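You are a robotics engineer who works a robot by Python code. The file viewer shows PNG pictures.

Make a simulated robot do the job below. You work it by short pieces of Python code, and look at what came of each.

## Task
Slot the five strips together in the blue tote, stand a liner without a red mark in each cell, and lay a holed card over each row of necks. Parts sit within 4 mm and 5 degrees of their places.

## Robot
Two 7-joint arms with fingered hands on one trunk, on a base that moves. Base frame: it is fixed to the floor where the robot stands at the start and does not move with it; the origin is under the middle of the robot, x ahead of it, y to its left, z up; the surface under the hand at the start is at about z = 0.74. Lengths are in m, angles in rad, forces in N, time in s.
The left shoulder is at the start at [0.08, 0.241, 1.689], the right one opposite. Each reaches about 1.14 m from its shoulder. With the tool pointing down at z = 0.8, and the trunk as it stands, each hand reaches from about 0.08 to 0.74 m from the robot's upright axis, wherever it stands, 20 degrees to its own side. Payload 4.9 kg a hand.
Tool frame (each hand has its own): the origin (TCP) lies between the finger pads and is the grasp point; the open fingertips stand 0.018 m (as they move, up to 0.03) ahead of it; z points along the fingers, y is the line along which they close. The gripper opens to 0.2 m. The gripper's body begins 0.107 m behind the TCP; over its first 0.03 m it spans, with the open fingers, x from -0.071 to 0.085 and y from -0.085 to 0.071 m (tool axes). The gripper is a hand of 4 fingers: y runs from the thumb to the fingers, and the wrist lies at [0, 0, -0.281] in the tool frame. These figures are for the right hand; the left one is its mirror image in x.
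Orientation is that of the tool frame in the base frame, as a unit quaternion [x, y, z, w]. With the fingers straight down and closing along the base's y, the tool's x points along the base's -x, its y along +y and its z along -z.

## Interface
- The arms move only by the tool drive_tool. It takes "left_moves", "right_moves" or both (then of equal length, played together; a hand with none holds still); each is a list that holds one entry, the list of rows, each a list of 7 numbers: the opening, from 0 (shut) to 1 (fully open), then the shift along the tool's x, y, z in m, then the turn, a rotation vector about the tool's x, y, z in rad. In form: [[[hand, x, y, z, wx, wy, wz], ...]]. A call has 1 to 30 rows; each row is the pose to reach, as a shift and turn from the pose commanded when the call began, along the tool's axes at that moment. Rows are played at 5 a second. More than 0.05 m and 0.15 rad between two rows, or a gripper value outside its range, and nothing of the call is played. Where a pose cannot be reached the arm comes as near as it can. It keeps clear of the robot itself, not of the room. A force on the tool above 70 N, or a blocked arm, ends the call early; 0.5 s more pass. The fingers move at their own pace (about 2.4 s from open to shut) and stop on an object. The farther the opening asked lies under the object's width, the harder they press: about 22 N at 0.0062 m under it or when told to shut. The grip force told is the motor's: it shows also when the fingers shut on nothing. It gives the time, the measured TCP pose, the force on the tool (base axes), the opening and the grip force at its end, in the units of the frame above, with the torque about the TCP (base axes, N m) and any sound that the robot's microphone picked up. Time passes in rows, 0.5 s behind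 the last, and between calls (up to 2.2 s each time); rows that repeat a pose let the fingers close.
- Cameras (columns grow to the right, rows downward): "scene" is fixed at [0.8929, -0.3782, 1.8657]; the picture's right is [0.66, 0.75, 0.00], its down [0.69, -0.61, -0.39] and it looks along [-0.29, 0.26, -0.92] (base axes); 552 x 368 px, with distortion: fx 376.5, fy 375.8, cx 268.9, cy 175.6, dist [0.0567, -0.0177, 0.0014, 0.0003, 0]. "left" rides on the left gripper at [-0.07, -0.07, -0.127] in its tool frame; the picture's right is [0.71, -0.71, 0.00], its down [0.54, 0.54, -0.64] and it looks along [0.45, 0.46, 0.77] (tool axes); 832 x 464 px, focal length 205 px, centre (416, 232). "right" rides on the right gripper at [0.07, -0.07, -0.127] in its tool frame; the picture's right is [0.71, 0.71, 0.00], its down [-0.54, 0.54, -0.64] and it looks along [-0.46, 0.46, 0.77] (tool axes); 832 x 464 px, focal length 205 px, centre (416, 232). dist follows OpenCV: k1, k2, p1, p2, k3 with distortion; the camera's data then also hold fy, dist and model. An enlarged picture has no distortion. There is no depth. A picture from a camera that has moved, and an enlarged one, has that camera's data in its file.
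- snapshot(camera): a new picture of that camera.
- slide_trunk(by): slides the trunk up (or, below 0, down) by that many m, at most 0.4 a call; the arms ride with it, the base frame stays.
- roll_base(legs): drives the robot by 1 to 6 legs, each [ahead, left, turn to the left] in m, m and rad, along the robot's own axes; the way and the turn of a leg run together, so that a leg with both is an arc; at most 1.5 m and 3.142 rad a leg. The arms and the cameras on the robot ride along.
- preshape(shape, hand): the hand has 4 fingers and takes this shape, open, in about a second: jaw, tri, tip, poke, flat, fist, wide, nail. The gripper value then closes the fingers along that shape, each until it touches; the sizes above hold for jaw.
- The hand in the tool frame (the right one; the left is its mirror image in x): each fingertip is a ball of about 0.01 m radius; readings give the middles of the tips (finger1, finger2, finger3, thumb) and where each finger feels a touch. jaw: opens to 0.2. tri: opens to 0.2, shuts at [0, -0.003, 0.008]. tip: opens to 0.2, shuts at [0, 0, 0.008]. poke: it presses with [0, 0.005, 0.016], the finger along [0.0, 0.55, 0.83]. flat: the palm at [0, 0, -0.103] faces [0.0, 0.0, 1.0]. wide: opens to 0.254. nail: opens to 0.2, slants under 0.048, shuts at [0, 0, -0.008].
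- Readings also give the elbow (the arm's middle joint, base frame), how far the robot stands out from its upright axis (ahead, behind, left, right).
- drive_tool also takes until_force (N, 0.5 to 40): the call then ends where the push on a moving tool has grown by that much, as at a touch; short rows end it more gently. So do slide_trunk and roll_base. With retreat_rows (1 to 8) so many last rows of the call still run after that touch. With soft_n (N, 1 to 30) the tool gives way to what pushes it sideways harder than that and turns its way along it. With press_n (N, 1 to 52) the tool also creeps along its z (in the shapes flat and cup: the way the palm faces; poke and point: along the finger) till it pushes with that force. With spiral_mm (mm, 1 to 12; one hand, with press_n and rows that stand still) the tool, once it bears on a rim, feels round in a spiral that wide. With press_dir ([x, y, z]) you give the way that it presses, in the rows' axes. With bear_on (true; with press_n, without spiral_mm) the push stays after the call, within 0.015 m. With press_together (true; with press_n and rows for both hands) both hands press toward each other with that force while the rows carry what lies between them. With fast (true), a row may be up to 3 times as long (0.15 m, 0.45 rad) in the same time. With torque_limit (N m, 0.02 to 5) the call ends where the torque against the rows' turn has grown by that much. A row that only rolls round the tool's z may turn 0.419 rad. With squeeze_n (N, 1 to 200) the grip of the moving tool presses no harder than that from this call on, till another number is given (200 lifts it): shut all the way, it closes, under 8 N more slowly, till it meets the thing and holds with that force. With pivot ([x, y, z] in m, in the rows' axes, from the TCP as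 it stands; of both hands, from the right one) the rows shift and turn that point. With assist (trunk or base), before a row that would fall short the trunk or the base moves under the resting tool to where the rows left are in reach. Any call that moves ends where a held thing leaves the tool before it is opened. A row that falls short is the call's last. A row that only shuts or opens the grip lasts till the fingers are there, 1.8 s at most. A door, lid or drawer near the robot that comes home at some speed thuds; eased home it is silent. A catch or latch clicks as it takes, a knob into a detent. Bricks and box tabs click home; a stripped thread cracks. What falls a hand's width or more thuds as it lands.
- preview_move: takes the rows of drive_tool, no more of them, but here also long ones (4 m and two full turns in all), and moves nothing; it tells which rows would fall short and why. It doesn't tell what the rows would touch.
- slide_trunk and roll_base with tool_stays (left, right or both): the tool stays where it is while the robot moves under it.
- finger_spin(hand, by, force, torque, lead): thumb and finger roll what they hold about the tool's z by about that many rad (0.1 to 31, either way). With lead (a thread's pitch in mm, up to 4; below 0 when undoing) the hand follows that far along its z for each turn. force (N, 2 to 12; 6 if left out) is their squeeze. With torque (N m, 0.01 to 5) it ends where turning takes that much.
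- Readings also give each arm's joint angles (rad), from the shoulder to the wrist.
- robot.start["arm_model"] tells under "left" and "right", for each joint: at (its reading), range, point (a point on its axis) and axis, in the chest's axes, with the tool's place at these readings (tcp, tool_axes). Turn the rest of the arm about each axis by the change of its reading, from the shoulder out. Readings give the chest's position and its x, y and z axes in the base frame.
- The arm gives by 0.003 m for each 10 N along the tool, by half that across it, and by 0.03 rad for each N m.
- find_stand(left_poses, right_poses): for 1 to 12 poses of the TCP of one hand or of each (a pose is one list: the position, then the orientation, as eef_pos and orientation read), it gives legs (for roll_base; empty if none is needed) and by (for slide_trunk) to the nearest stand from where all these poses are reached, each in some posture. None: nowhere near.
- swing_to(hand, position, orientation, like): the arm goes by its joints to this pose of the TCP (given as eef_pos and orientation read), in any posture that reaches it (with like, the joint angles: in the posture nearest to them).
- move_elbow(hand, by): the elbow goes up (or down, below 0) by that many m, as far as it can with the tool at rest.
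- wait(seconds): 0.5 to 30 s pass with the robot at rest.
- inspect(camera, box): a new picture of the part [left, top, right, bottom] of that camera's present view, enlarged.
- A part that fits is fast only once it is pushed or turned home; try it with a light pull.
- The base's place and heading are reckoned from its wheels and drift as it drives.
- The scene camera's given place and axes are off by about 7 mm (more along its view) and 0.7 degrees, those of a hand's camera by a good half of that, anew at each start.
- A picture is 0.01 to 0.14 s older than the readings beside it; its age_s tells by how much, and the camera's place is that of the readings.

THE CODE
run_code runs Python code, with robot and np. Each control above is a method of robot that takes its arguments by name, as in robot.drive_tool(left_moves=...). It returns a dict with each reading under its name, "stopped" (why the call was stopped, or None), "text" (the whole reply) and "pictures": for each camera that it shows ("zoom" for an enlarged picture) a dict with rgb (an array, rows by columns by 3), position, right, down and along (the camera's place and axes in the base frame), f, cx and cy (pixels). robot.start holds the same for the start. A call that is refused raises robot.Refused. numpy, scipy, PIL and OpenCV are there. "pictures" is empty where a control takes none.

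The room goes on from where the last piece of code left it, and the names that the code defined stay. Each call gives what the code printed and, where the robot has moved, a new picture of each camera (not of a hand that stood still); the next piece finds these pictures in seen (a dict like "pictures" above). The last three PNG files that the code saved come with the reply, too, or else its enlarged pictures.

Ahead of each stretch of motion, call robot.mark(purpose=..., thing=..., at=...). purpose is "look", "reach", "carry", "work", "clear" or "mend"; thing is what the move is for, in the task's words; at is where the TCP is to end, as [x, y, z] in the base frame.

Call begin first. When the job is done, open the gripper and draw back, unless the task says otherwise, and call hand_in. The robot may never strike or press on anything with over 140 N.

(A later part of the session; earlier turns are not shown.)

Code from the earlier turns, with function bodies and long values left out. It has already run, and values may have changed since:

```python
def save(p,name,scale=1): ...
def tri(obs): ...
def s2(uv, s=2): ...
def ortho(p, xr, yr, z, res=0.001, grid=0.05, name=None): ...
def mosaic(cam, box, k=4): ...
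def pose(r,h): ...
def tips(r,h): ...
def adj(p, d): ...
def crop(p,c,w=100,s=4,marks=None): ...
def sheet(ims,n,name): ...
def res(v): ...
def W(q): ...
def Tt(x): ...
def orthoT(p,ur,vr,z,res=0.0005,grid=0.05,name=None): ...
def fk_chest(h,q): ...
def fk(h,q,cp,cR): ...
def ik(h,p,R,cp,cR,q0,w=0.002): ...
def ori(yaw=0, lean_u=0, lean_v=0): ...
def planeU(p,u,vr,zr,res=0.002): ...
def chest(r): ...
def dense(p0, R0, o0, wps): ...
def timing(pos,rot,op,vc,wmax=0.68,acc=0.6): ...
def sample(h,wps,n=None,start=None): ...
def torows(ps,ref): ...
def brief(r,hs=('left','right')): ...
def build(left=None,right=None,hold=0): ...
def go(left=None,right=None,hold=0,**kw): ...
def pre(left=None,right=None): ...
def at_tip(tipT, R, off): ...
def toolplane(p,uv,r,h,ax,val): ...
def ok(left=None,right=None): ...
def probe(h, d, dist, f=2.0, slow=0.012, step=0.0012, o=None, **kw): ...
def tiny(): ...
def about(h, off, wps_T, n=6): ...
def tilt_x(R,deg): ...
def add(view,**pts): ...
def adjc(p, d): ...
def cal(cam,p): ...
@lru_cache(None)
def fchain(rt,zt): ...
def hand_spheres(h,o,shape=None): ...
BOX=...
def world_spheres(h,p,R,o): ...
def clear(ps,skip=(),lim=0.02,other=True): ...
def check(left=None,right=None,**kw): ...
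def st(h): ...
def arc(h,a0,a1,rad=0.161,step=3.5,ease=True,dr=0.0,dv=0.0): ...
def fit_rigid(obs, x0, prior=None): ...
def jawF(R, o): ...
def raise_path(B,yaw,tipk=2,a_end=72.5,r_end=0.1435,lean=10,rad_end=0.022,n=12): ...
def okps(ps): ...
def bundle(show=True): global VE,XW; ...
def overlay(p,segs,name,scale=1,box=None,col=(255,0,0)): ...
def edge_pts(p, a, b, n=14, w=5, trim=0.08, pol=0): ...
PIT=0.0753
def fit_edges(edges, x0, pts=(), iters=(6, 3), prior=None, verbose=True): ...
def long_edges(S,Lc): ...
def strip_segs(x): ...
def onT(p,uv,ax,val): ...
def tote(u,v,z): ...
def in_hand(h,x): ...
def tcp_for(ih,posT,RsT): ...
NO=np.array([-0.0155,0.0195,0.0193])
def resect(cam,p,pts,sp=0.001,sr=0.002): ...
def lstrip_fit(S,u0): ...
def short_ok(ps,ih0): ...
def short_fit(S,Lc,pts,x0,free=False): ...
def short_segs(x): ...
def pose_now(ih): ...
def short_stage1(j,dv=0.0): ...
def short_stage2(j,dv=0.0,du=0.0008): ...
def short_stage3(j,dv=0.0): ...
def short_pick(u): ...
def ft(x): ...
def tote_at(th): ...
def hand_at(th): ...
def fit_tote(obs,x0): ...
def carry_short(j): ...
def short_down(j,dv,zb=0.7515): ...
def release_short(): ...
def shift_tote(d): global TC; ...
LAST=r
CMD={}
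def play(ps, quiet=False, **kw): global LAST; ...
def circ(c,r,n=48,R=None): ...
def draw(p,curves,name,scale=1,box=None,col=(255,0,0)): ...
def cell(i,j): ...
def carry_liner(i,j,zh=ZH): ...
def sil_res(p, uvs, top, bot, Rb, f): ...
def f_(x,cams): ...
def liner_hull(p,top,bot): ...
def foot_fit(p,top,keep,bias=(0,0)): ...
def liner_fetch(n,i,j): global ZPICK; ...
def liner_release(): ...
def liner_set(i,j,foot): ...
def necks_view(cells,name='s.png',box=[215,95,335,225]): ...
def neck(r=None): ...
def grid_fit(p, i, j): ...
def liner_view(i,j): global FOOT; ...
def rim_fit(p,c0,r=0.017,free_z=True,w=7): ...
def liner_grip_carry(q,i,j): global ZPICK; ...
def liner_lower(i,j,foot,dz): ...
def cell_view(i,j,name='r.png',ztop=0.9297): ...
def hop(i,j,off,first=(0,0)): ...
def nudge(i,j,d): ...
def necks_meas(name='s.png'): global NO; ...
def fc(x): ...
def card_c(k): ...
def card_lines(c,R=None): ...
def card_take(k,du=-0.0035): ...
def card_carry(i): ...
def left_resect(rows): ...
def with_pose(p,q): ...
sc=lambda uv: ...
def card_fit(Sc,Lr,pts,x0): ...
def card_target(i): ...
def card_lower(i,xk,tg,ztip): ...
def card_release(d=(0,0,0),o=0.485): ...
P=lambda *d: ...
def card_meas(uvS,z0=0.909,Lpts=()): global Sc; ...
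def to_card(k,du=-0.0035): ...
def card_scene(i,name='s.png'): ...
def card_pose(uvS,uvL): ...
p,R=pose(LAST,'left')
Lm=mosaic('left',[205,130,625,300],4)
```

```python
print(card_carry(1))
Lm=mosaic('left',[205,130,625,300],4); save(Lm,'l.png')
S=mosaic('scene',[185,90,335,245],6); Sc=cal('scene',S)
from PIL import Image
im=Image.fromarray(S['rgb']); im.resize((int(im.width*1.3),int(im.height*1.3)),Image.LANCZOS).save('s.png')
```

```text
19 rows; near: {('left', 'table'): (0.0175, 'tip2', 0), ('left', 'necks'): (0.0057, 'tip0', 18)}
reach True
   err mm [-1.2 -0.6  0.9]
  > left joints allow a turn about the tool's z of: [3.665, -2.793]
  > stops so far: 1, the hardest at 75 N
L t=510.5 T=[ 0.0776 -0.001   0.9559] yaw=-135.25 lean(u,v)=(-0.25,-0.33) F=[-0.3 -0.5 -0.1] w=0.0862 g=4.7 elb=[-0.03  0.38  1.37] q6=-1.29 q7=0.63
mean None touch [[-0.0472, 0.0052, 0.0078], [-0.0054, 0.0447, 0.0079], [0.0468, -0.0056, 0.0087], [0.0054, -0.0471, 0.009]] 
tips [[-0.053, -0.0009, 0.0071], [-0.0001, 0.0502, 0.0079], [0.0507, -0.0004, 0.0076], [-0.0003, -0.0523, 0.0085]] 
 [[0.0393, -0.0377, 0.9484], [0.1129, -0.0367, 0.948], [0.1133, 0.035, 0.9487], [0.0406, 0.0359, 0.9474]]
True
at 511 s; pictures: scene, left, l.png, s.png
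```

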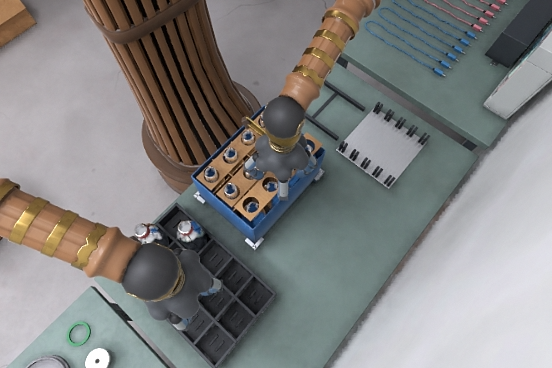

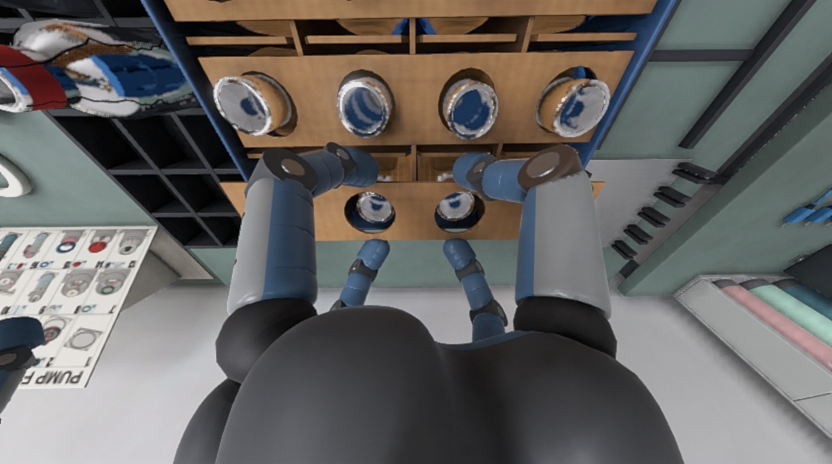

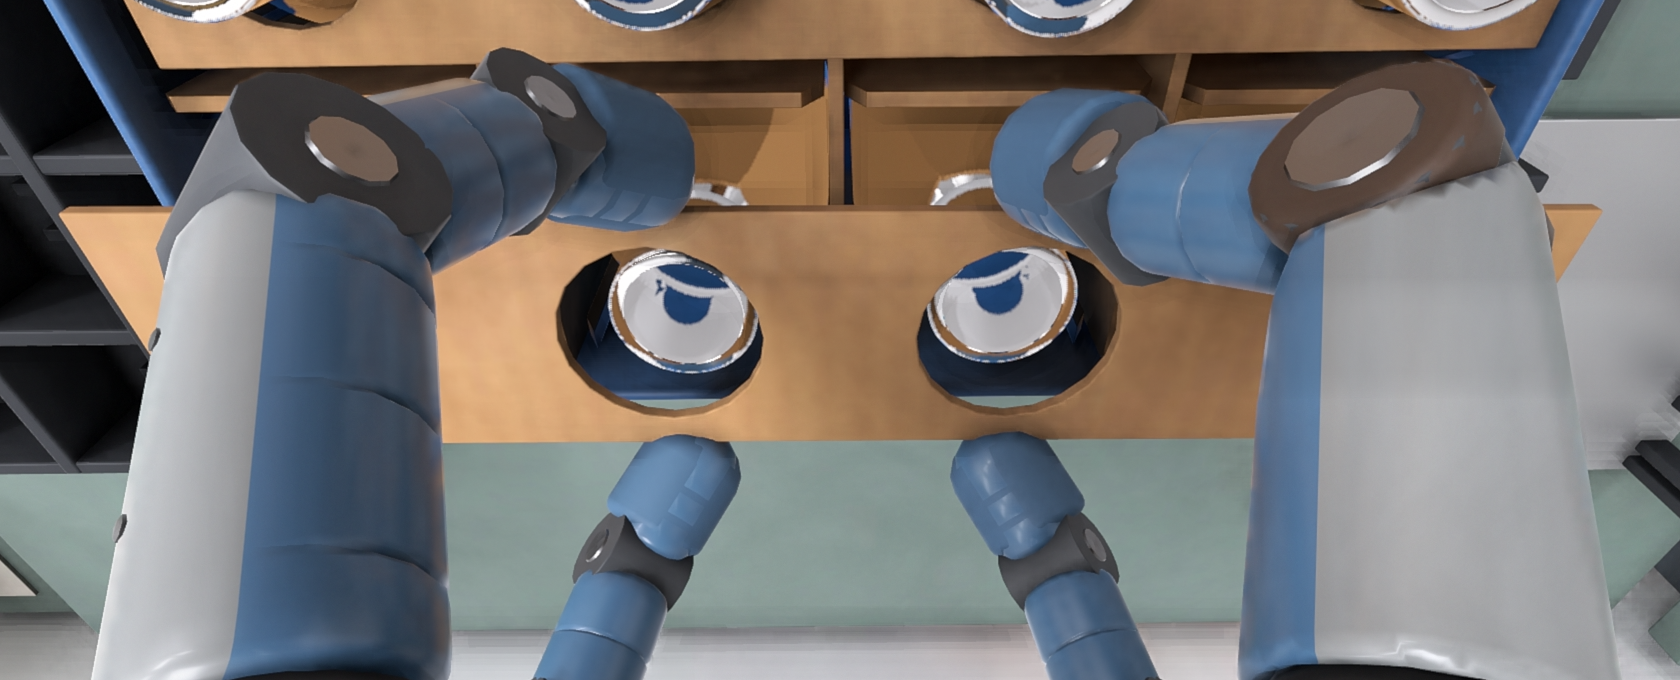

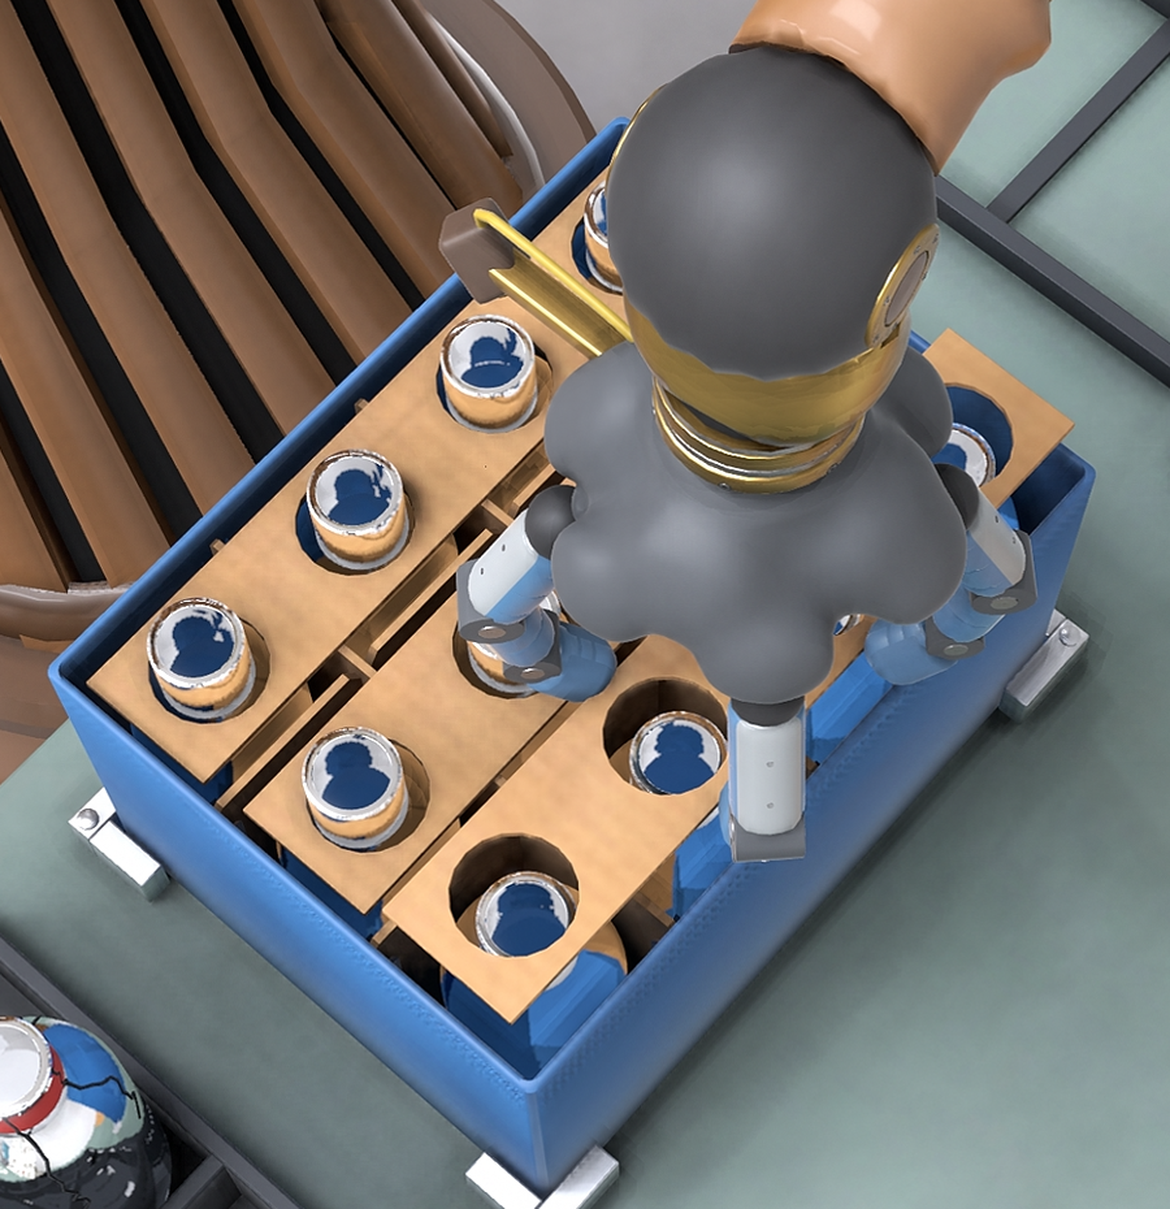

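```python
Lr=with_pose(Lm,left_resect([(0,0),(0,1),(0,2),(0,3),(1,1)]))
xk=card_pose([(384,911),(513,1019),(948,329),(1074,426)],[(60,212),(1601,208)])
TG=card_target(1); print(TG, tote(PIT,0,0))
print({k:np.round(v*1000,1).tolist() for k,v in NO.items()} if isinstance(NO,dict) else NO)
```

```text
rim (0, 0) [ 0.5 -0.8] 58
  rim (0, 1) [0.7 0.8] 60
  rim (0, 2) [0.7 0.8] 63
  rim (0, 3) [0.  0.5] 74
  rim (1, 1) [1.  0.3] 56
resect [-0.0006 -0.0009  0.0005  0.0001  0.001   0.0011] 2.3
[0.0756 0.0005 0.9453] [-0.3738  0.5824 -0.7842] [-1.7 -2.7 -2.6  1.4 -0.2 -0.6 -1.  -1.   1.3  1.3 -0.5  0.3]
res [(6, -0.6, 0.3), (8, 0.1, 0.1), (6, 0.7, 0.2), (2, 0.2, 0.0), (5, 0.0, 0.1), (3, -0.1, 0.0), (2, -1.2, 0.5), (2, -0.6, 1.9), (2, -0.6, 0.0), (2, -1.5, 0.7), (2, 0.2, 0.1), (2, 1.2, 0.8)]
sd [0.1203 0.1761 0.1564] [0.103  0.2503 0.0792] []
pose [ 0.0756 -0.0002  0.9465] [-0.03 -1.34 -0.76] []
in hand [-0.002   0.0009 -0.0094]
target off [0.6 0.1] yaw 0.13 neck-hole [0.2 2.  1.4 1.9]
[ 0.0794 -0.0003  0.0023] [ 0.0788 -0.0004  0.    ]
{(-1, 0): [-1.8, -1.3], (-1, 1): [-0.3, 1.8], (-1, 2): [-1.5, -2.5], (-1, 3): [-2.3, 1.0], (0, 0): [-3.3, -0.3], (0, 1): [-1.3, 3.3], (0, 2): [0.3, 2.3], (0, 3): [-0.5, 1.0], (1, 0): [1.3, 0.3], (1, 1): [1.5, 2.0], (1, 2): [-1.0, -0.3], (1, 3): [0.0, -1.8]}
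at 511 s; pictures: l.png
```

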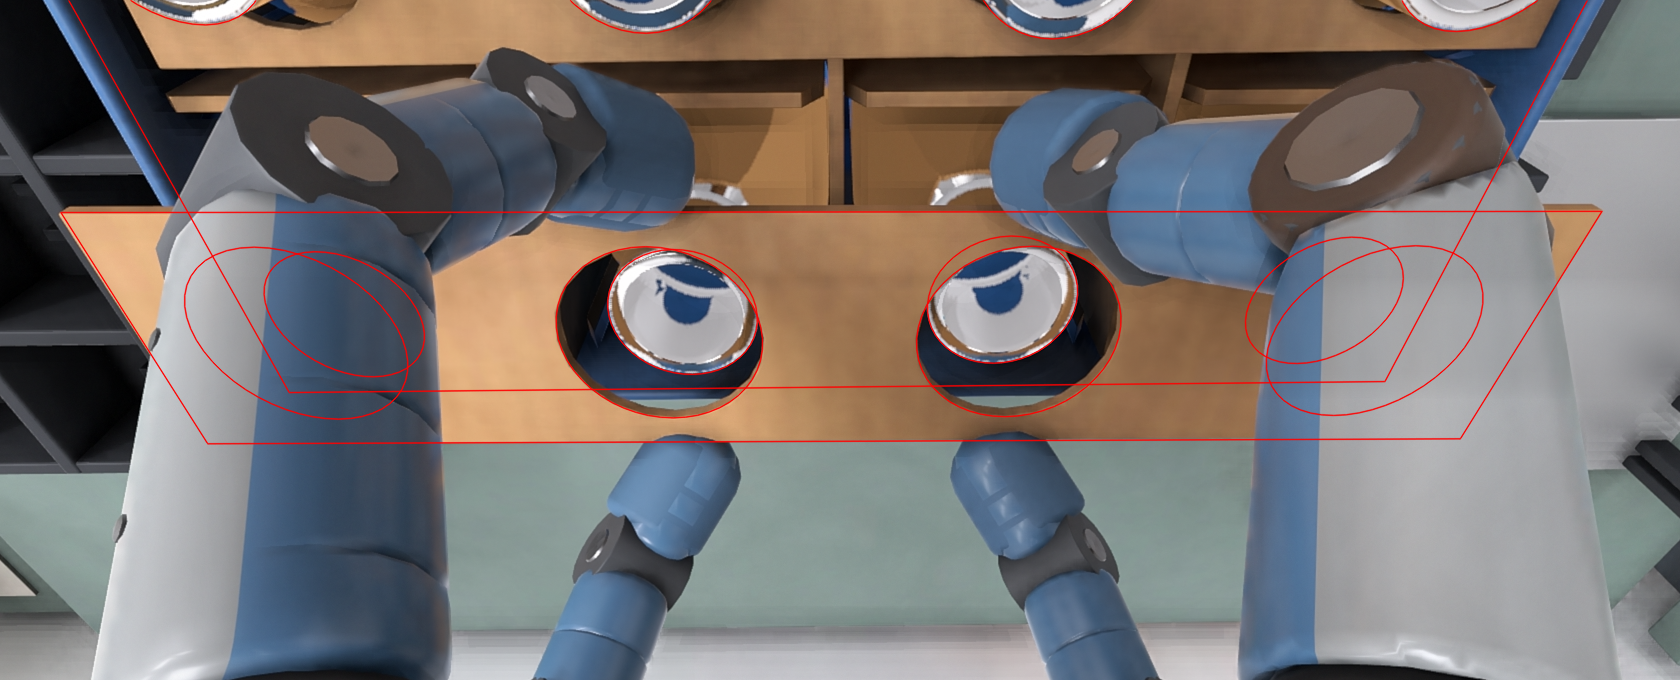

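```python
xk2=xk.copy(); xk2[0]=0.076; xk2[4]=np.radians(-0.5)
tg=np.r_[0.0794,-0.0005,np.radians(0.05)]
robot.mark(purpose='carry',thing='holed card',at=W(np.r_[tg[:2]+[0.0015,0],0.936]).tolist())
okk=card_lower(1,xk2,tg,0.928); print(okk)
Lm=mosaic('left',[205,130,625,300],4); save(Lm,'l.png')
S=mosaic('scene',[185,90,335,245],6); save(S,'s.png')
```

```text
err mm [-0.8  0.5 -0.5]
  > left joints allow a turn about the tool's z of: [3.665, -2.793]
  > stops so far: 1, the hardest at 75 N
L t=512.5 T=[ 0.0803 -0.0009  0.9355] yaw=-134.33 lean(u,v)=(-0.10,-0.40) F=[-0.3  0.2 -0.7] w=0.0869 g=5.2 elb=[-0.03  0.38  1.36] q6=-1.27 q7=0.62
card [ 0.0787 -0.      0.9261] off [-0.7  0.5] [ 0.05 -0.36  0.16]
mean None touch [[-0.0467, 0.0055, 0.0083], [-0.0047, 0.045, 0.0081], [0.0455, -0.0053, 0.0079], [0.0044, -0.0475, 0.0084]] 
tips [[-0.052, -0.0007, 0.0088], [-0.0001, 0.0502, 0.0079], [0.0507, -0.0004, 0.0076], [0.0002, -0.0517, 0.0067]] 
 [[0.0435, -0.0375, 0.9264], [0.1162, -0.036, 0.9274], [0.1155, 0.0357, 0.9282], [0.0435, 0.0354, 0.929]]
True
at 513 s; pictures: scene, left, l.png, s.png
```

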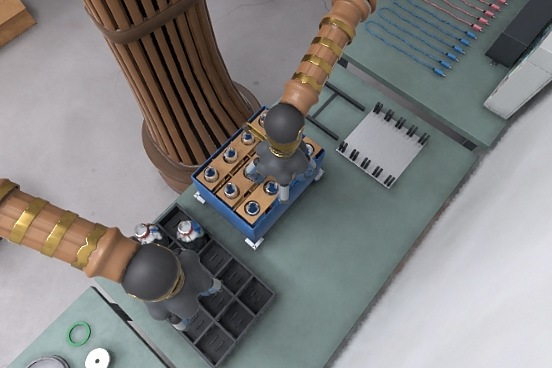

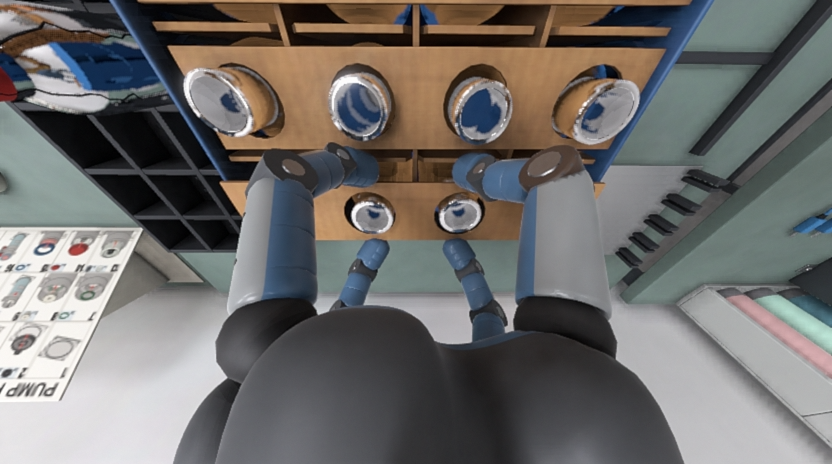

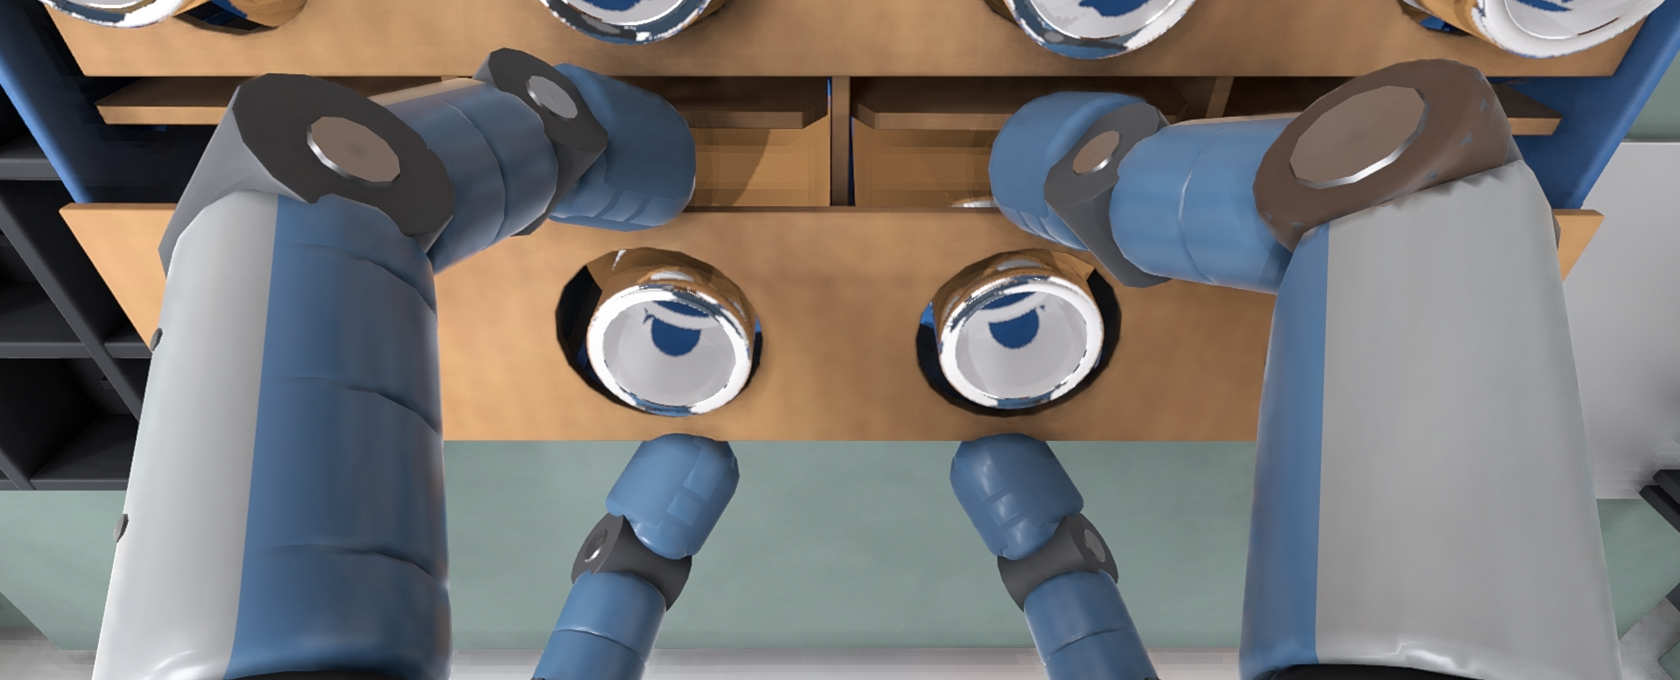

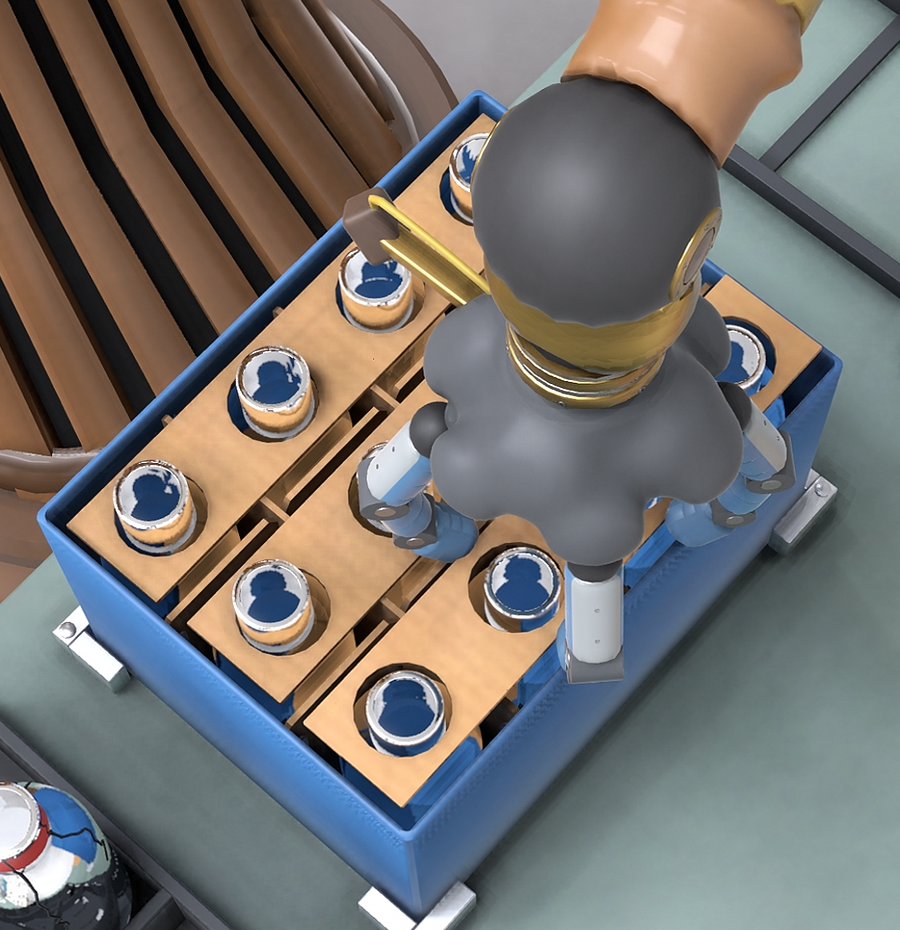

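```python
p,R=pose(LAST,'left')
robot.mark(purpose='clear',thing='holed card',at=p.tolist())
r=play({'left':[(p,CMD['left'],o_) for o_ in (0.418,0.435,0.452,0.469,0.49)]}); st('left')
Lm=mosaic('left',[205,130,625,300],4); save(Lm,'l.png')
xs=card_scene([-1,0,1])
```

```text
err mm [-0.  -0.1  0.1]
  > left joints allow a turn about the tool's z of: [3.665, -2.793]
  > stops so far: 1, the hardest at 75 N
L t=514.3 T=[ 0.0803 -0.001   0.9356] yaw=-134.33 lean(u,v)=(-0.10,-0.40) F=[ 0.9  1.  -0.3] w=0.0985 g=0.1 elb=[-0.03  0.38  1.36] q6=-1.27 q7=0.62
mean [-0.0073  0.1017  0.13  ] touch None 
tips [[-0.0576, -0.0001, 0.0077], [0.0001, 0.0588, 0.0085], [0.0584, 0.0004, 0.0077], [0.0003, -0.0581, 0.0077]] 
 [[0.04, -0.0421, 0.9275], [0.1225, -0.0419, 0.9269], [0.1214, 0.0406, 0.9283], [0.039, 0.0399, 0.9281]]
-1 off mm [-1.6 -0.5 -0.1] deg [ 0.02 -1.05  0.23]
0 off mm [-1.6  1.8 -0. ] deg [ 0.01 -0.07  0.01]
1 off mm [-0.4 -1.9  0. ] deg [ 0.06 -0.05  0.03]
at 514 s; pictures: scene, left, l.png, s.png
```

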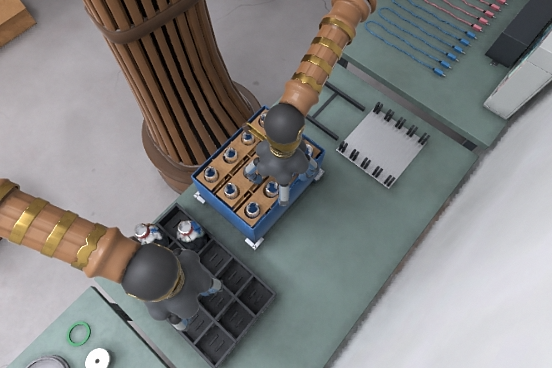

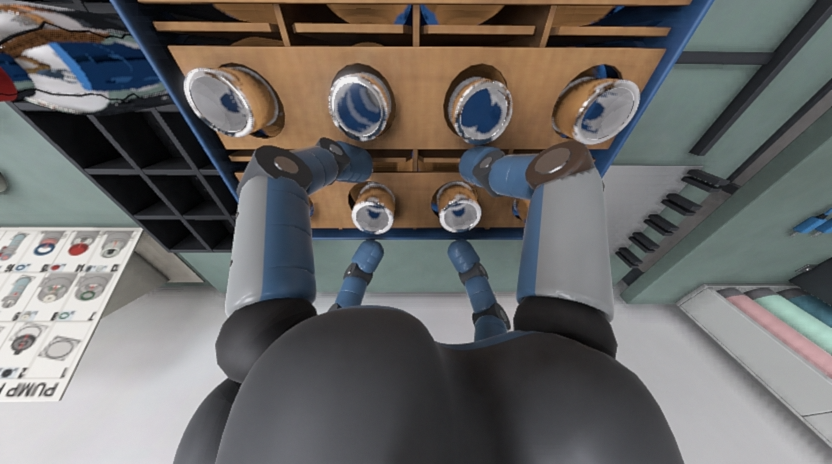

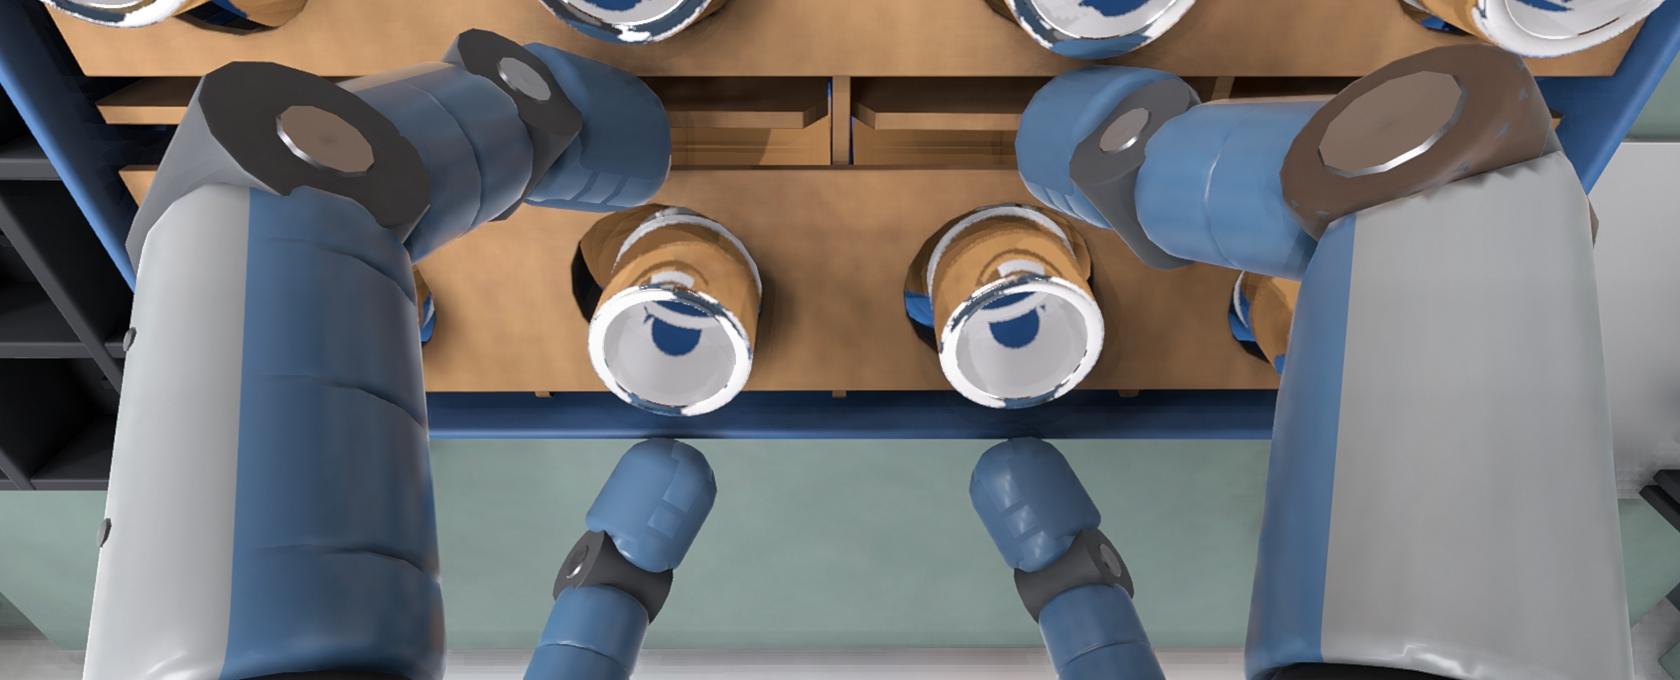

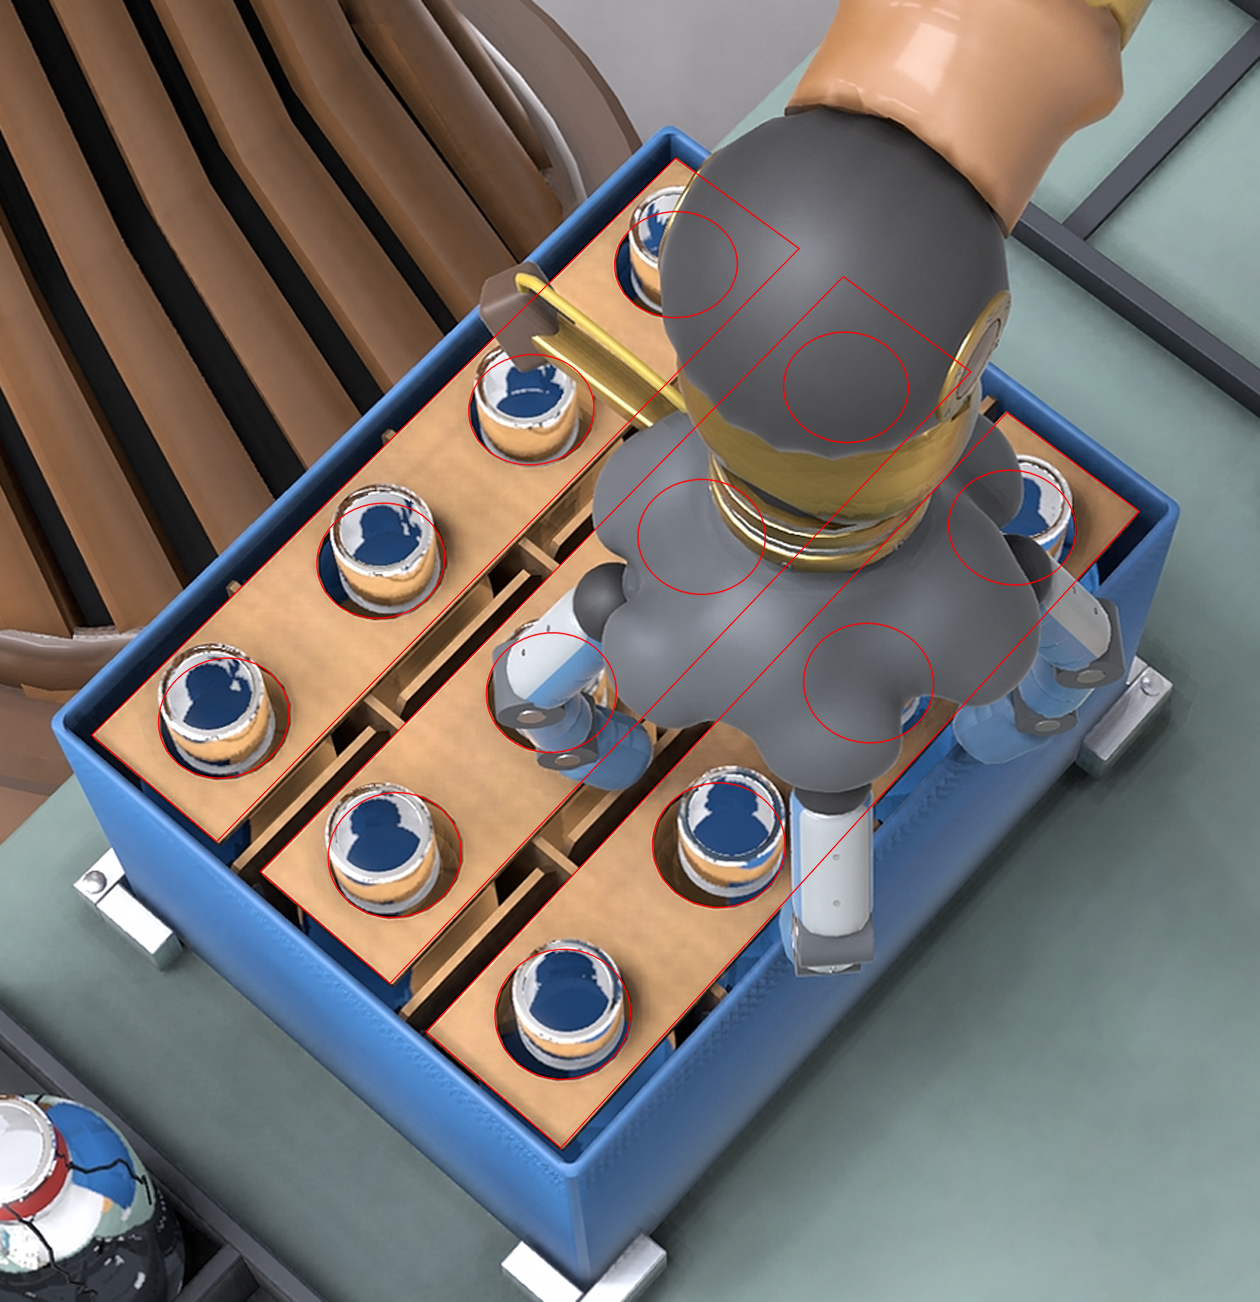

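```python
p,R=pose(LAST,'left'); e=W(np.array([0.04,0.25,1.07]))
wp=[dict(p=p+[0,0,0.02],v=0.06),dict(p=np.r_[p[:2],1.0],b=0.03,v=0.15),dict(p=e,v=0.2)]
check(wp)
if ok(wp):
    robot.mark(purpose='clear',thing='blue tote',at=e.tolist())
    r=go(wp); st('left')
xs=card_scene([-1,0,1])
```

```text
11 rows; near: {('left', 'toteF'): (0.0121, 'tip1', 0), ('left', 'necks'): (-0.0033, 'tip2', 0)}
reach True
   err mm [0.7 0.4 0. ]
  > left joints allow a turn about the tool's z of: [3.84, -2.793]
  > stops so far: 1, the hardest at 75 N
L t=517.0 T=[0.0407 0.2504 1.07  ] yaw=-134.48 lean(u,v)=(-0.03,-0.25) F=[-0.5 -0.3  0.1] w=0.0989 g=0.1 elb=[-0.07  0.64  1.44] q6=-1.41 q7=0.63
mean None touch None 
tips [[-0.0576, -0.0001, 0.0077], [0.0001, 0.0588, 0.0085], [0.0591, 0.0007, 0.0084], [-0.0006, -0.0592, 0.0081]] 
 [[0.0003, 0.2094, 1.0621], [0.0827, 0.2093, 1.0613], [0.0826, 0.2921, 1.0618], [-0.002, 0.2915, 1.0621]]
-1 off mm [-1.6 -0.5 -0. ] deg [ 0.03 -1.21  0.25]
0 off mm [-1.9  1.9 -0. ] deg [ 0.08 -0.54  0.18]
1 off mm [-0.6 -1.9  0. ] deg [ 0.06 -0.07  0.17]
at 517 s; pictures: scene, left, s.png
```

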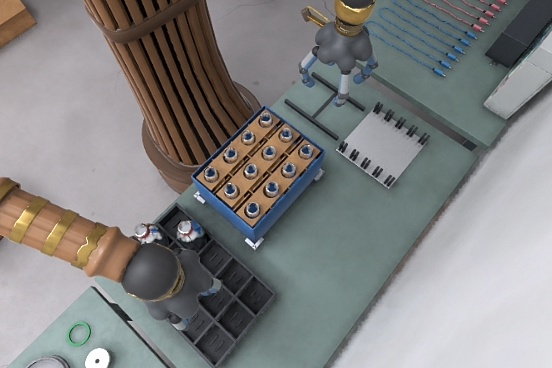

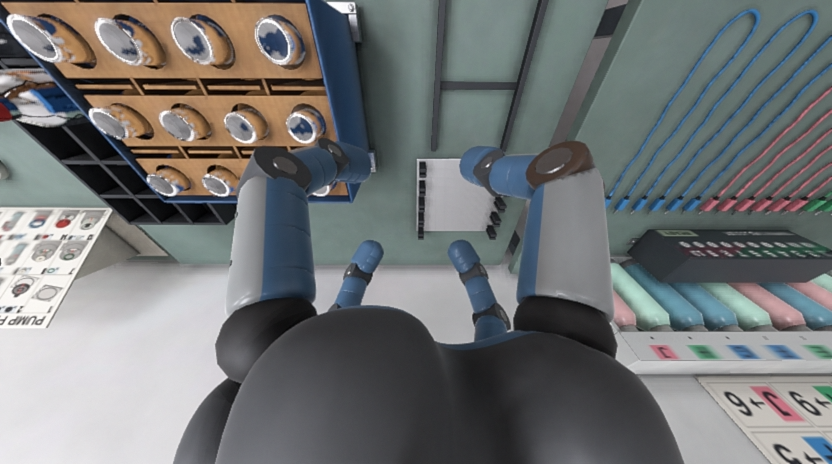

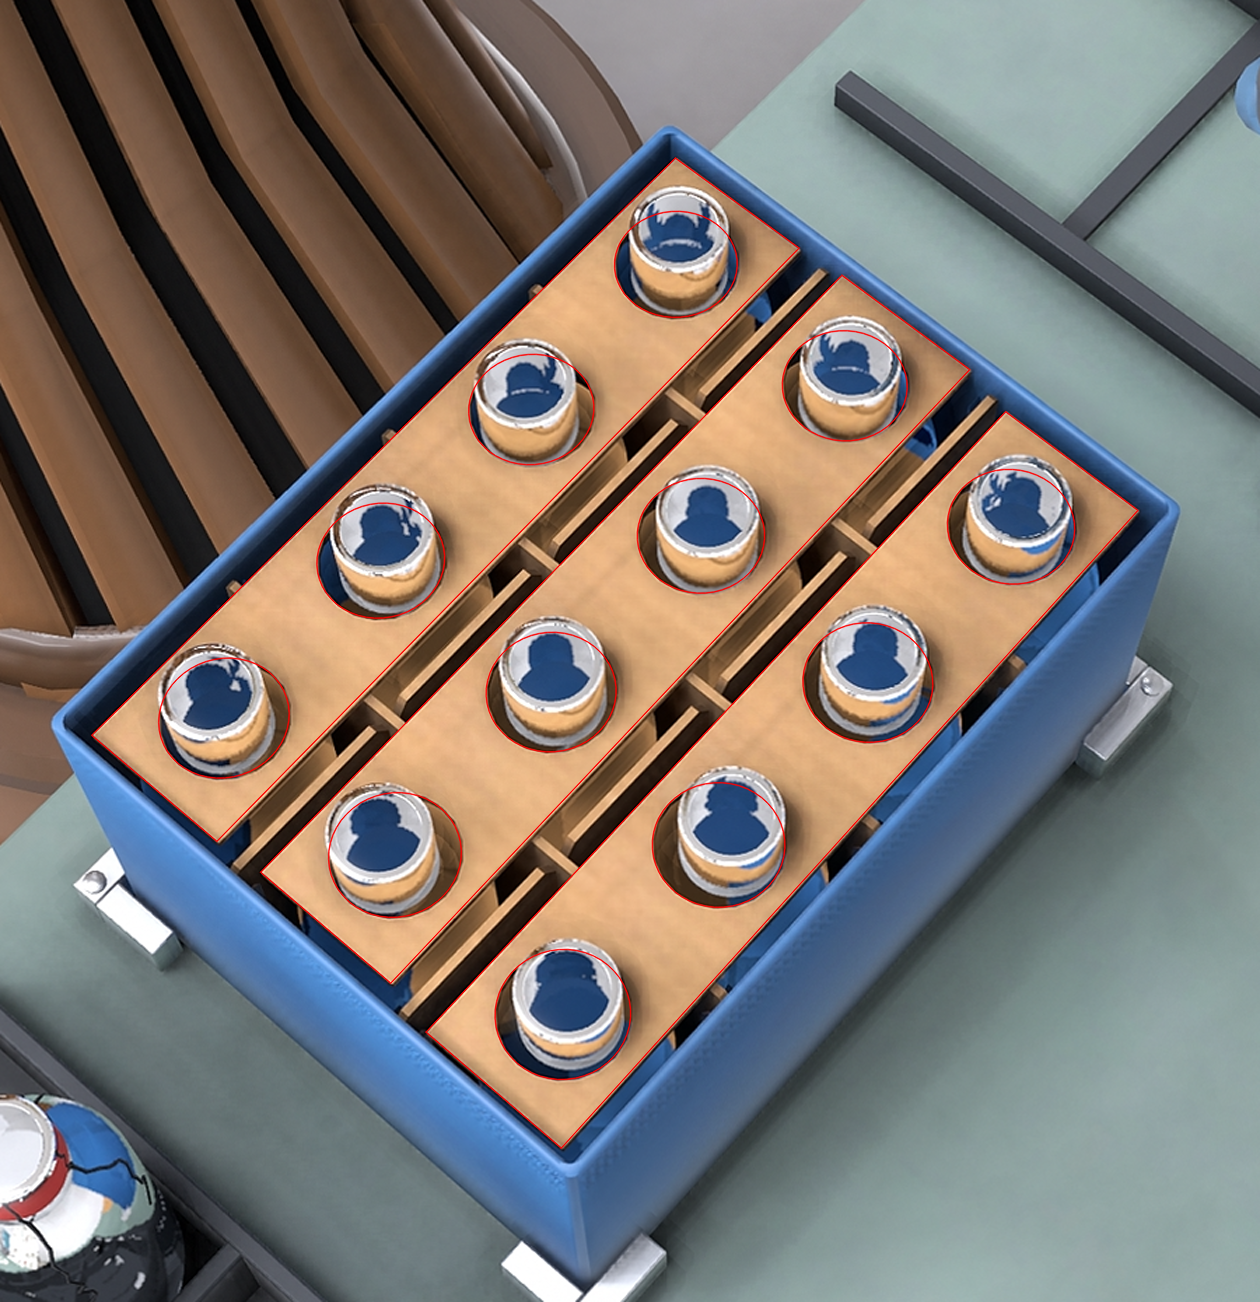

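```python
NO_old=dict(NO); necks_meas()
print({k:round(float(np.linalg.norm(v))*1000,1) for k,v in NO.items()})
a=robot.start['pictures']['scene']['rgb']; b=robot.snapshot(camera='scene')['pictures']['scene']['rgb']
Image.fromarray(np.vstack([a,b])).resize((1104,1472),Image.LANCZOS).save('cmp.png')
Lm=mosaic('left',[0,0,400,240],4); save(Lm,'l.png')
```

```text
-1 [[-2.0, -1.0], [1.8, -0.3], [-1.5, -2.3], [-2.3, 1.0]]
0 [[-3.5, -0.5], [7.2, -4.5], [1.5, 0.0], [-0.5, 1.3]]
1 [[1.3, 0.3], [1.5, 2.0], [-1.0, 0.0], [0.0, -1.8]]
{(-1, 0): 2.2, (-1, 1): 1.8, (-1, 2): 2.7, (-1, 3): 2.5, (0, 0): 3.5, (0, 1): 8.5, (0, 2): 1.5, (0, 3): 1.3, (1, 0): 1.3, (1, 1): 2.5, (1, 2): 1.0, (1, 3): 1.8}
at 517 s; pictures: s.png, cmp.png, l.png
```

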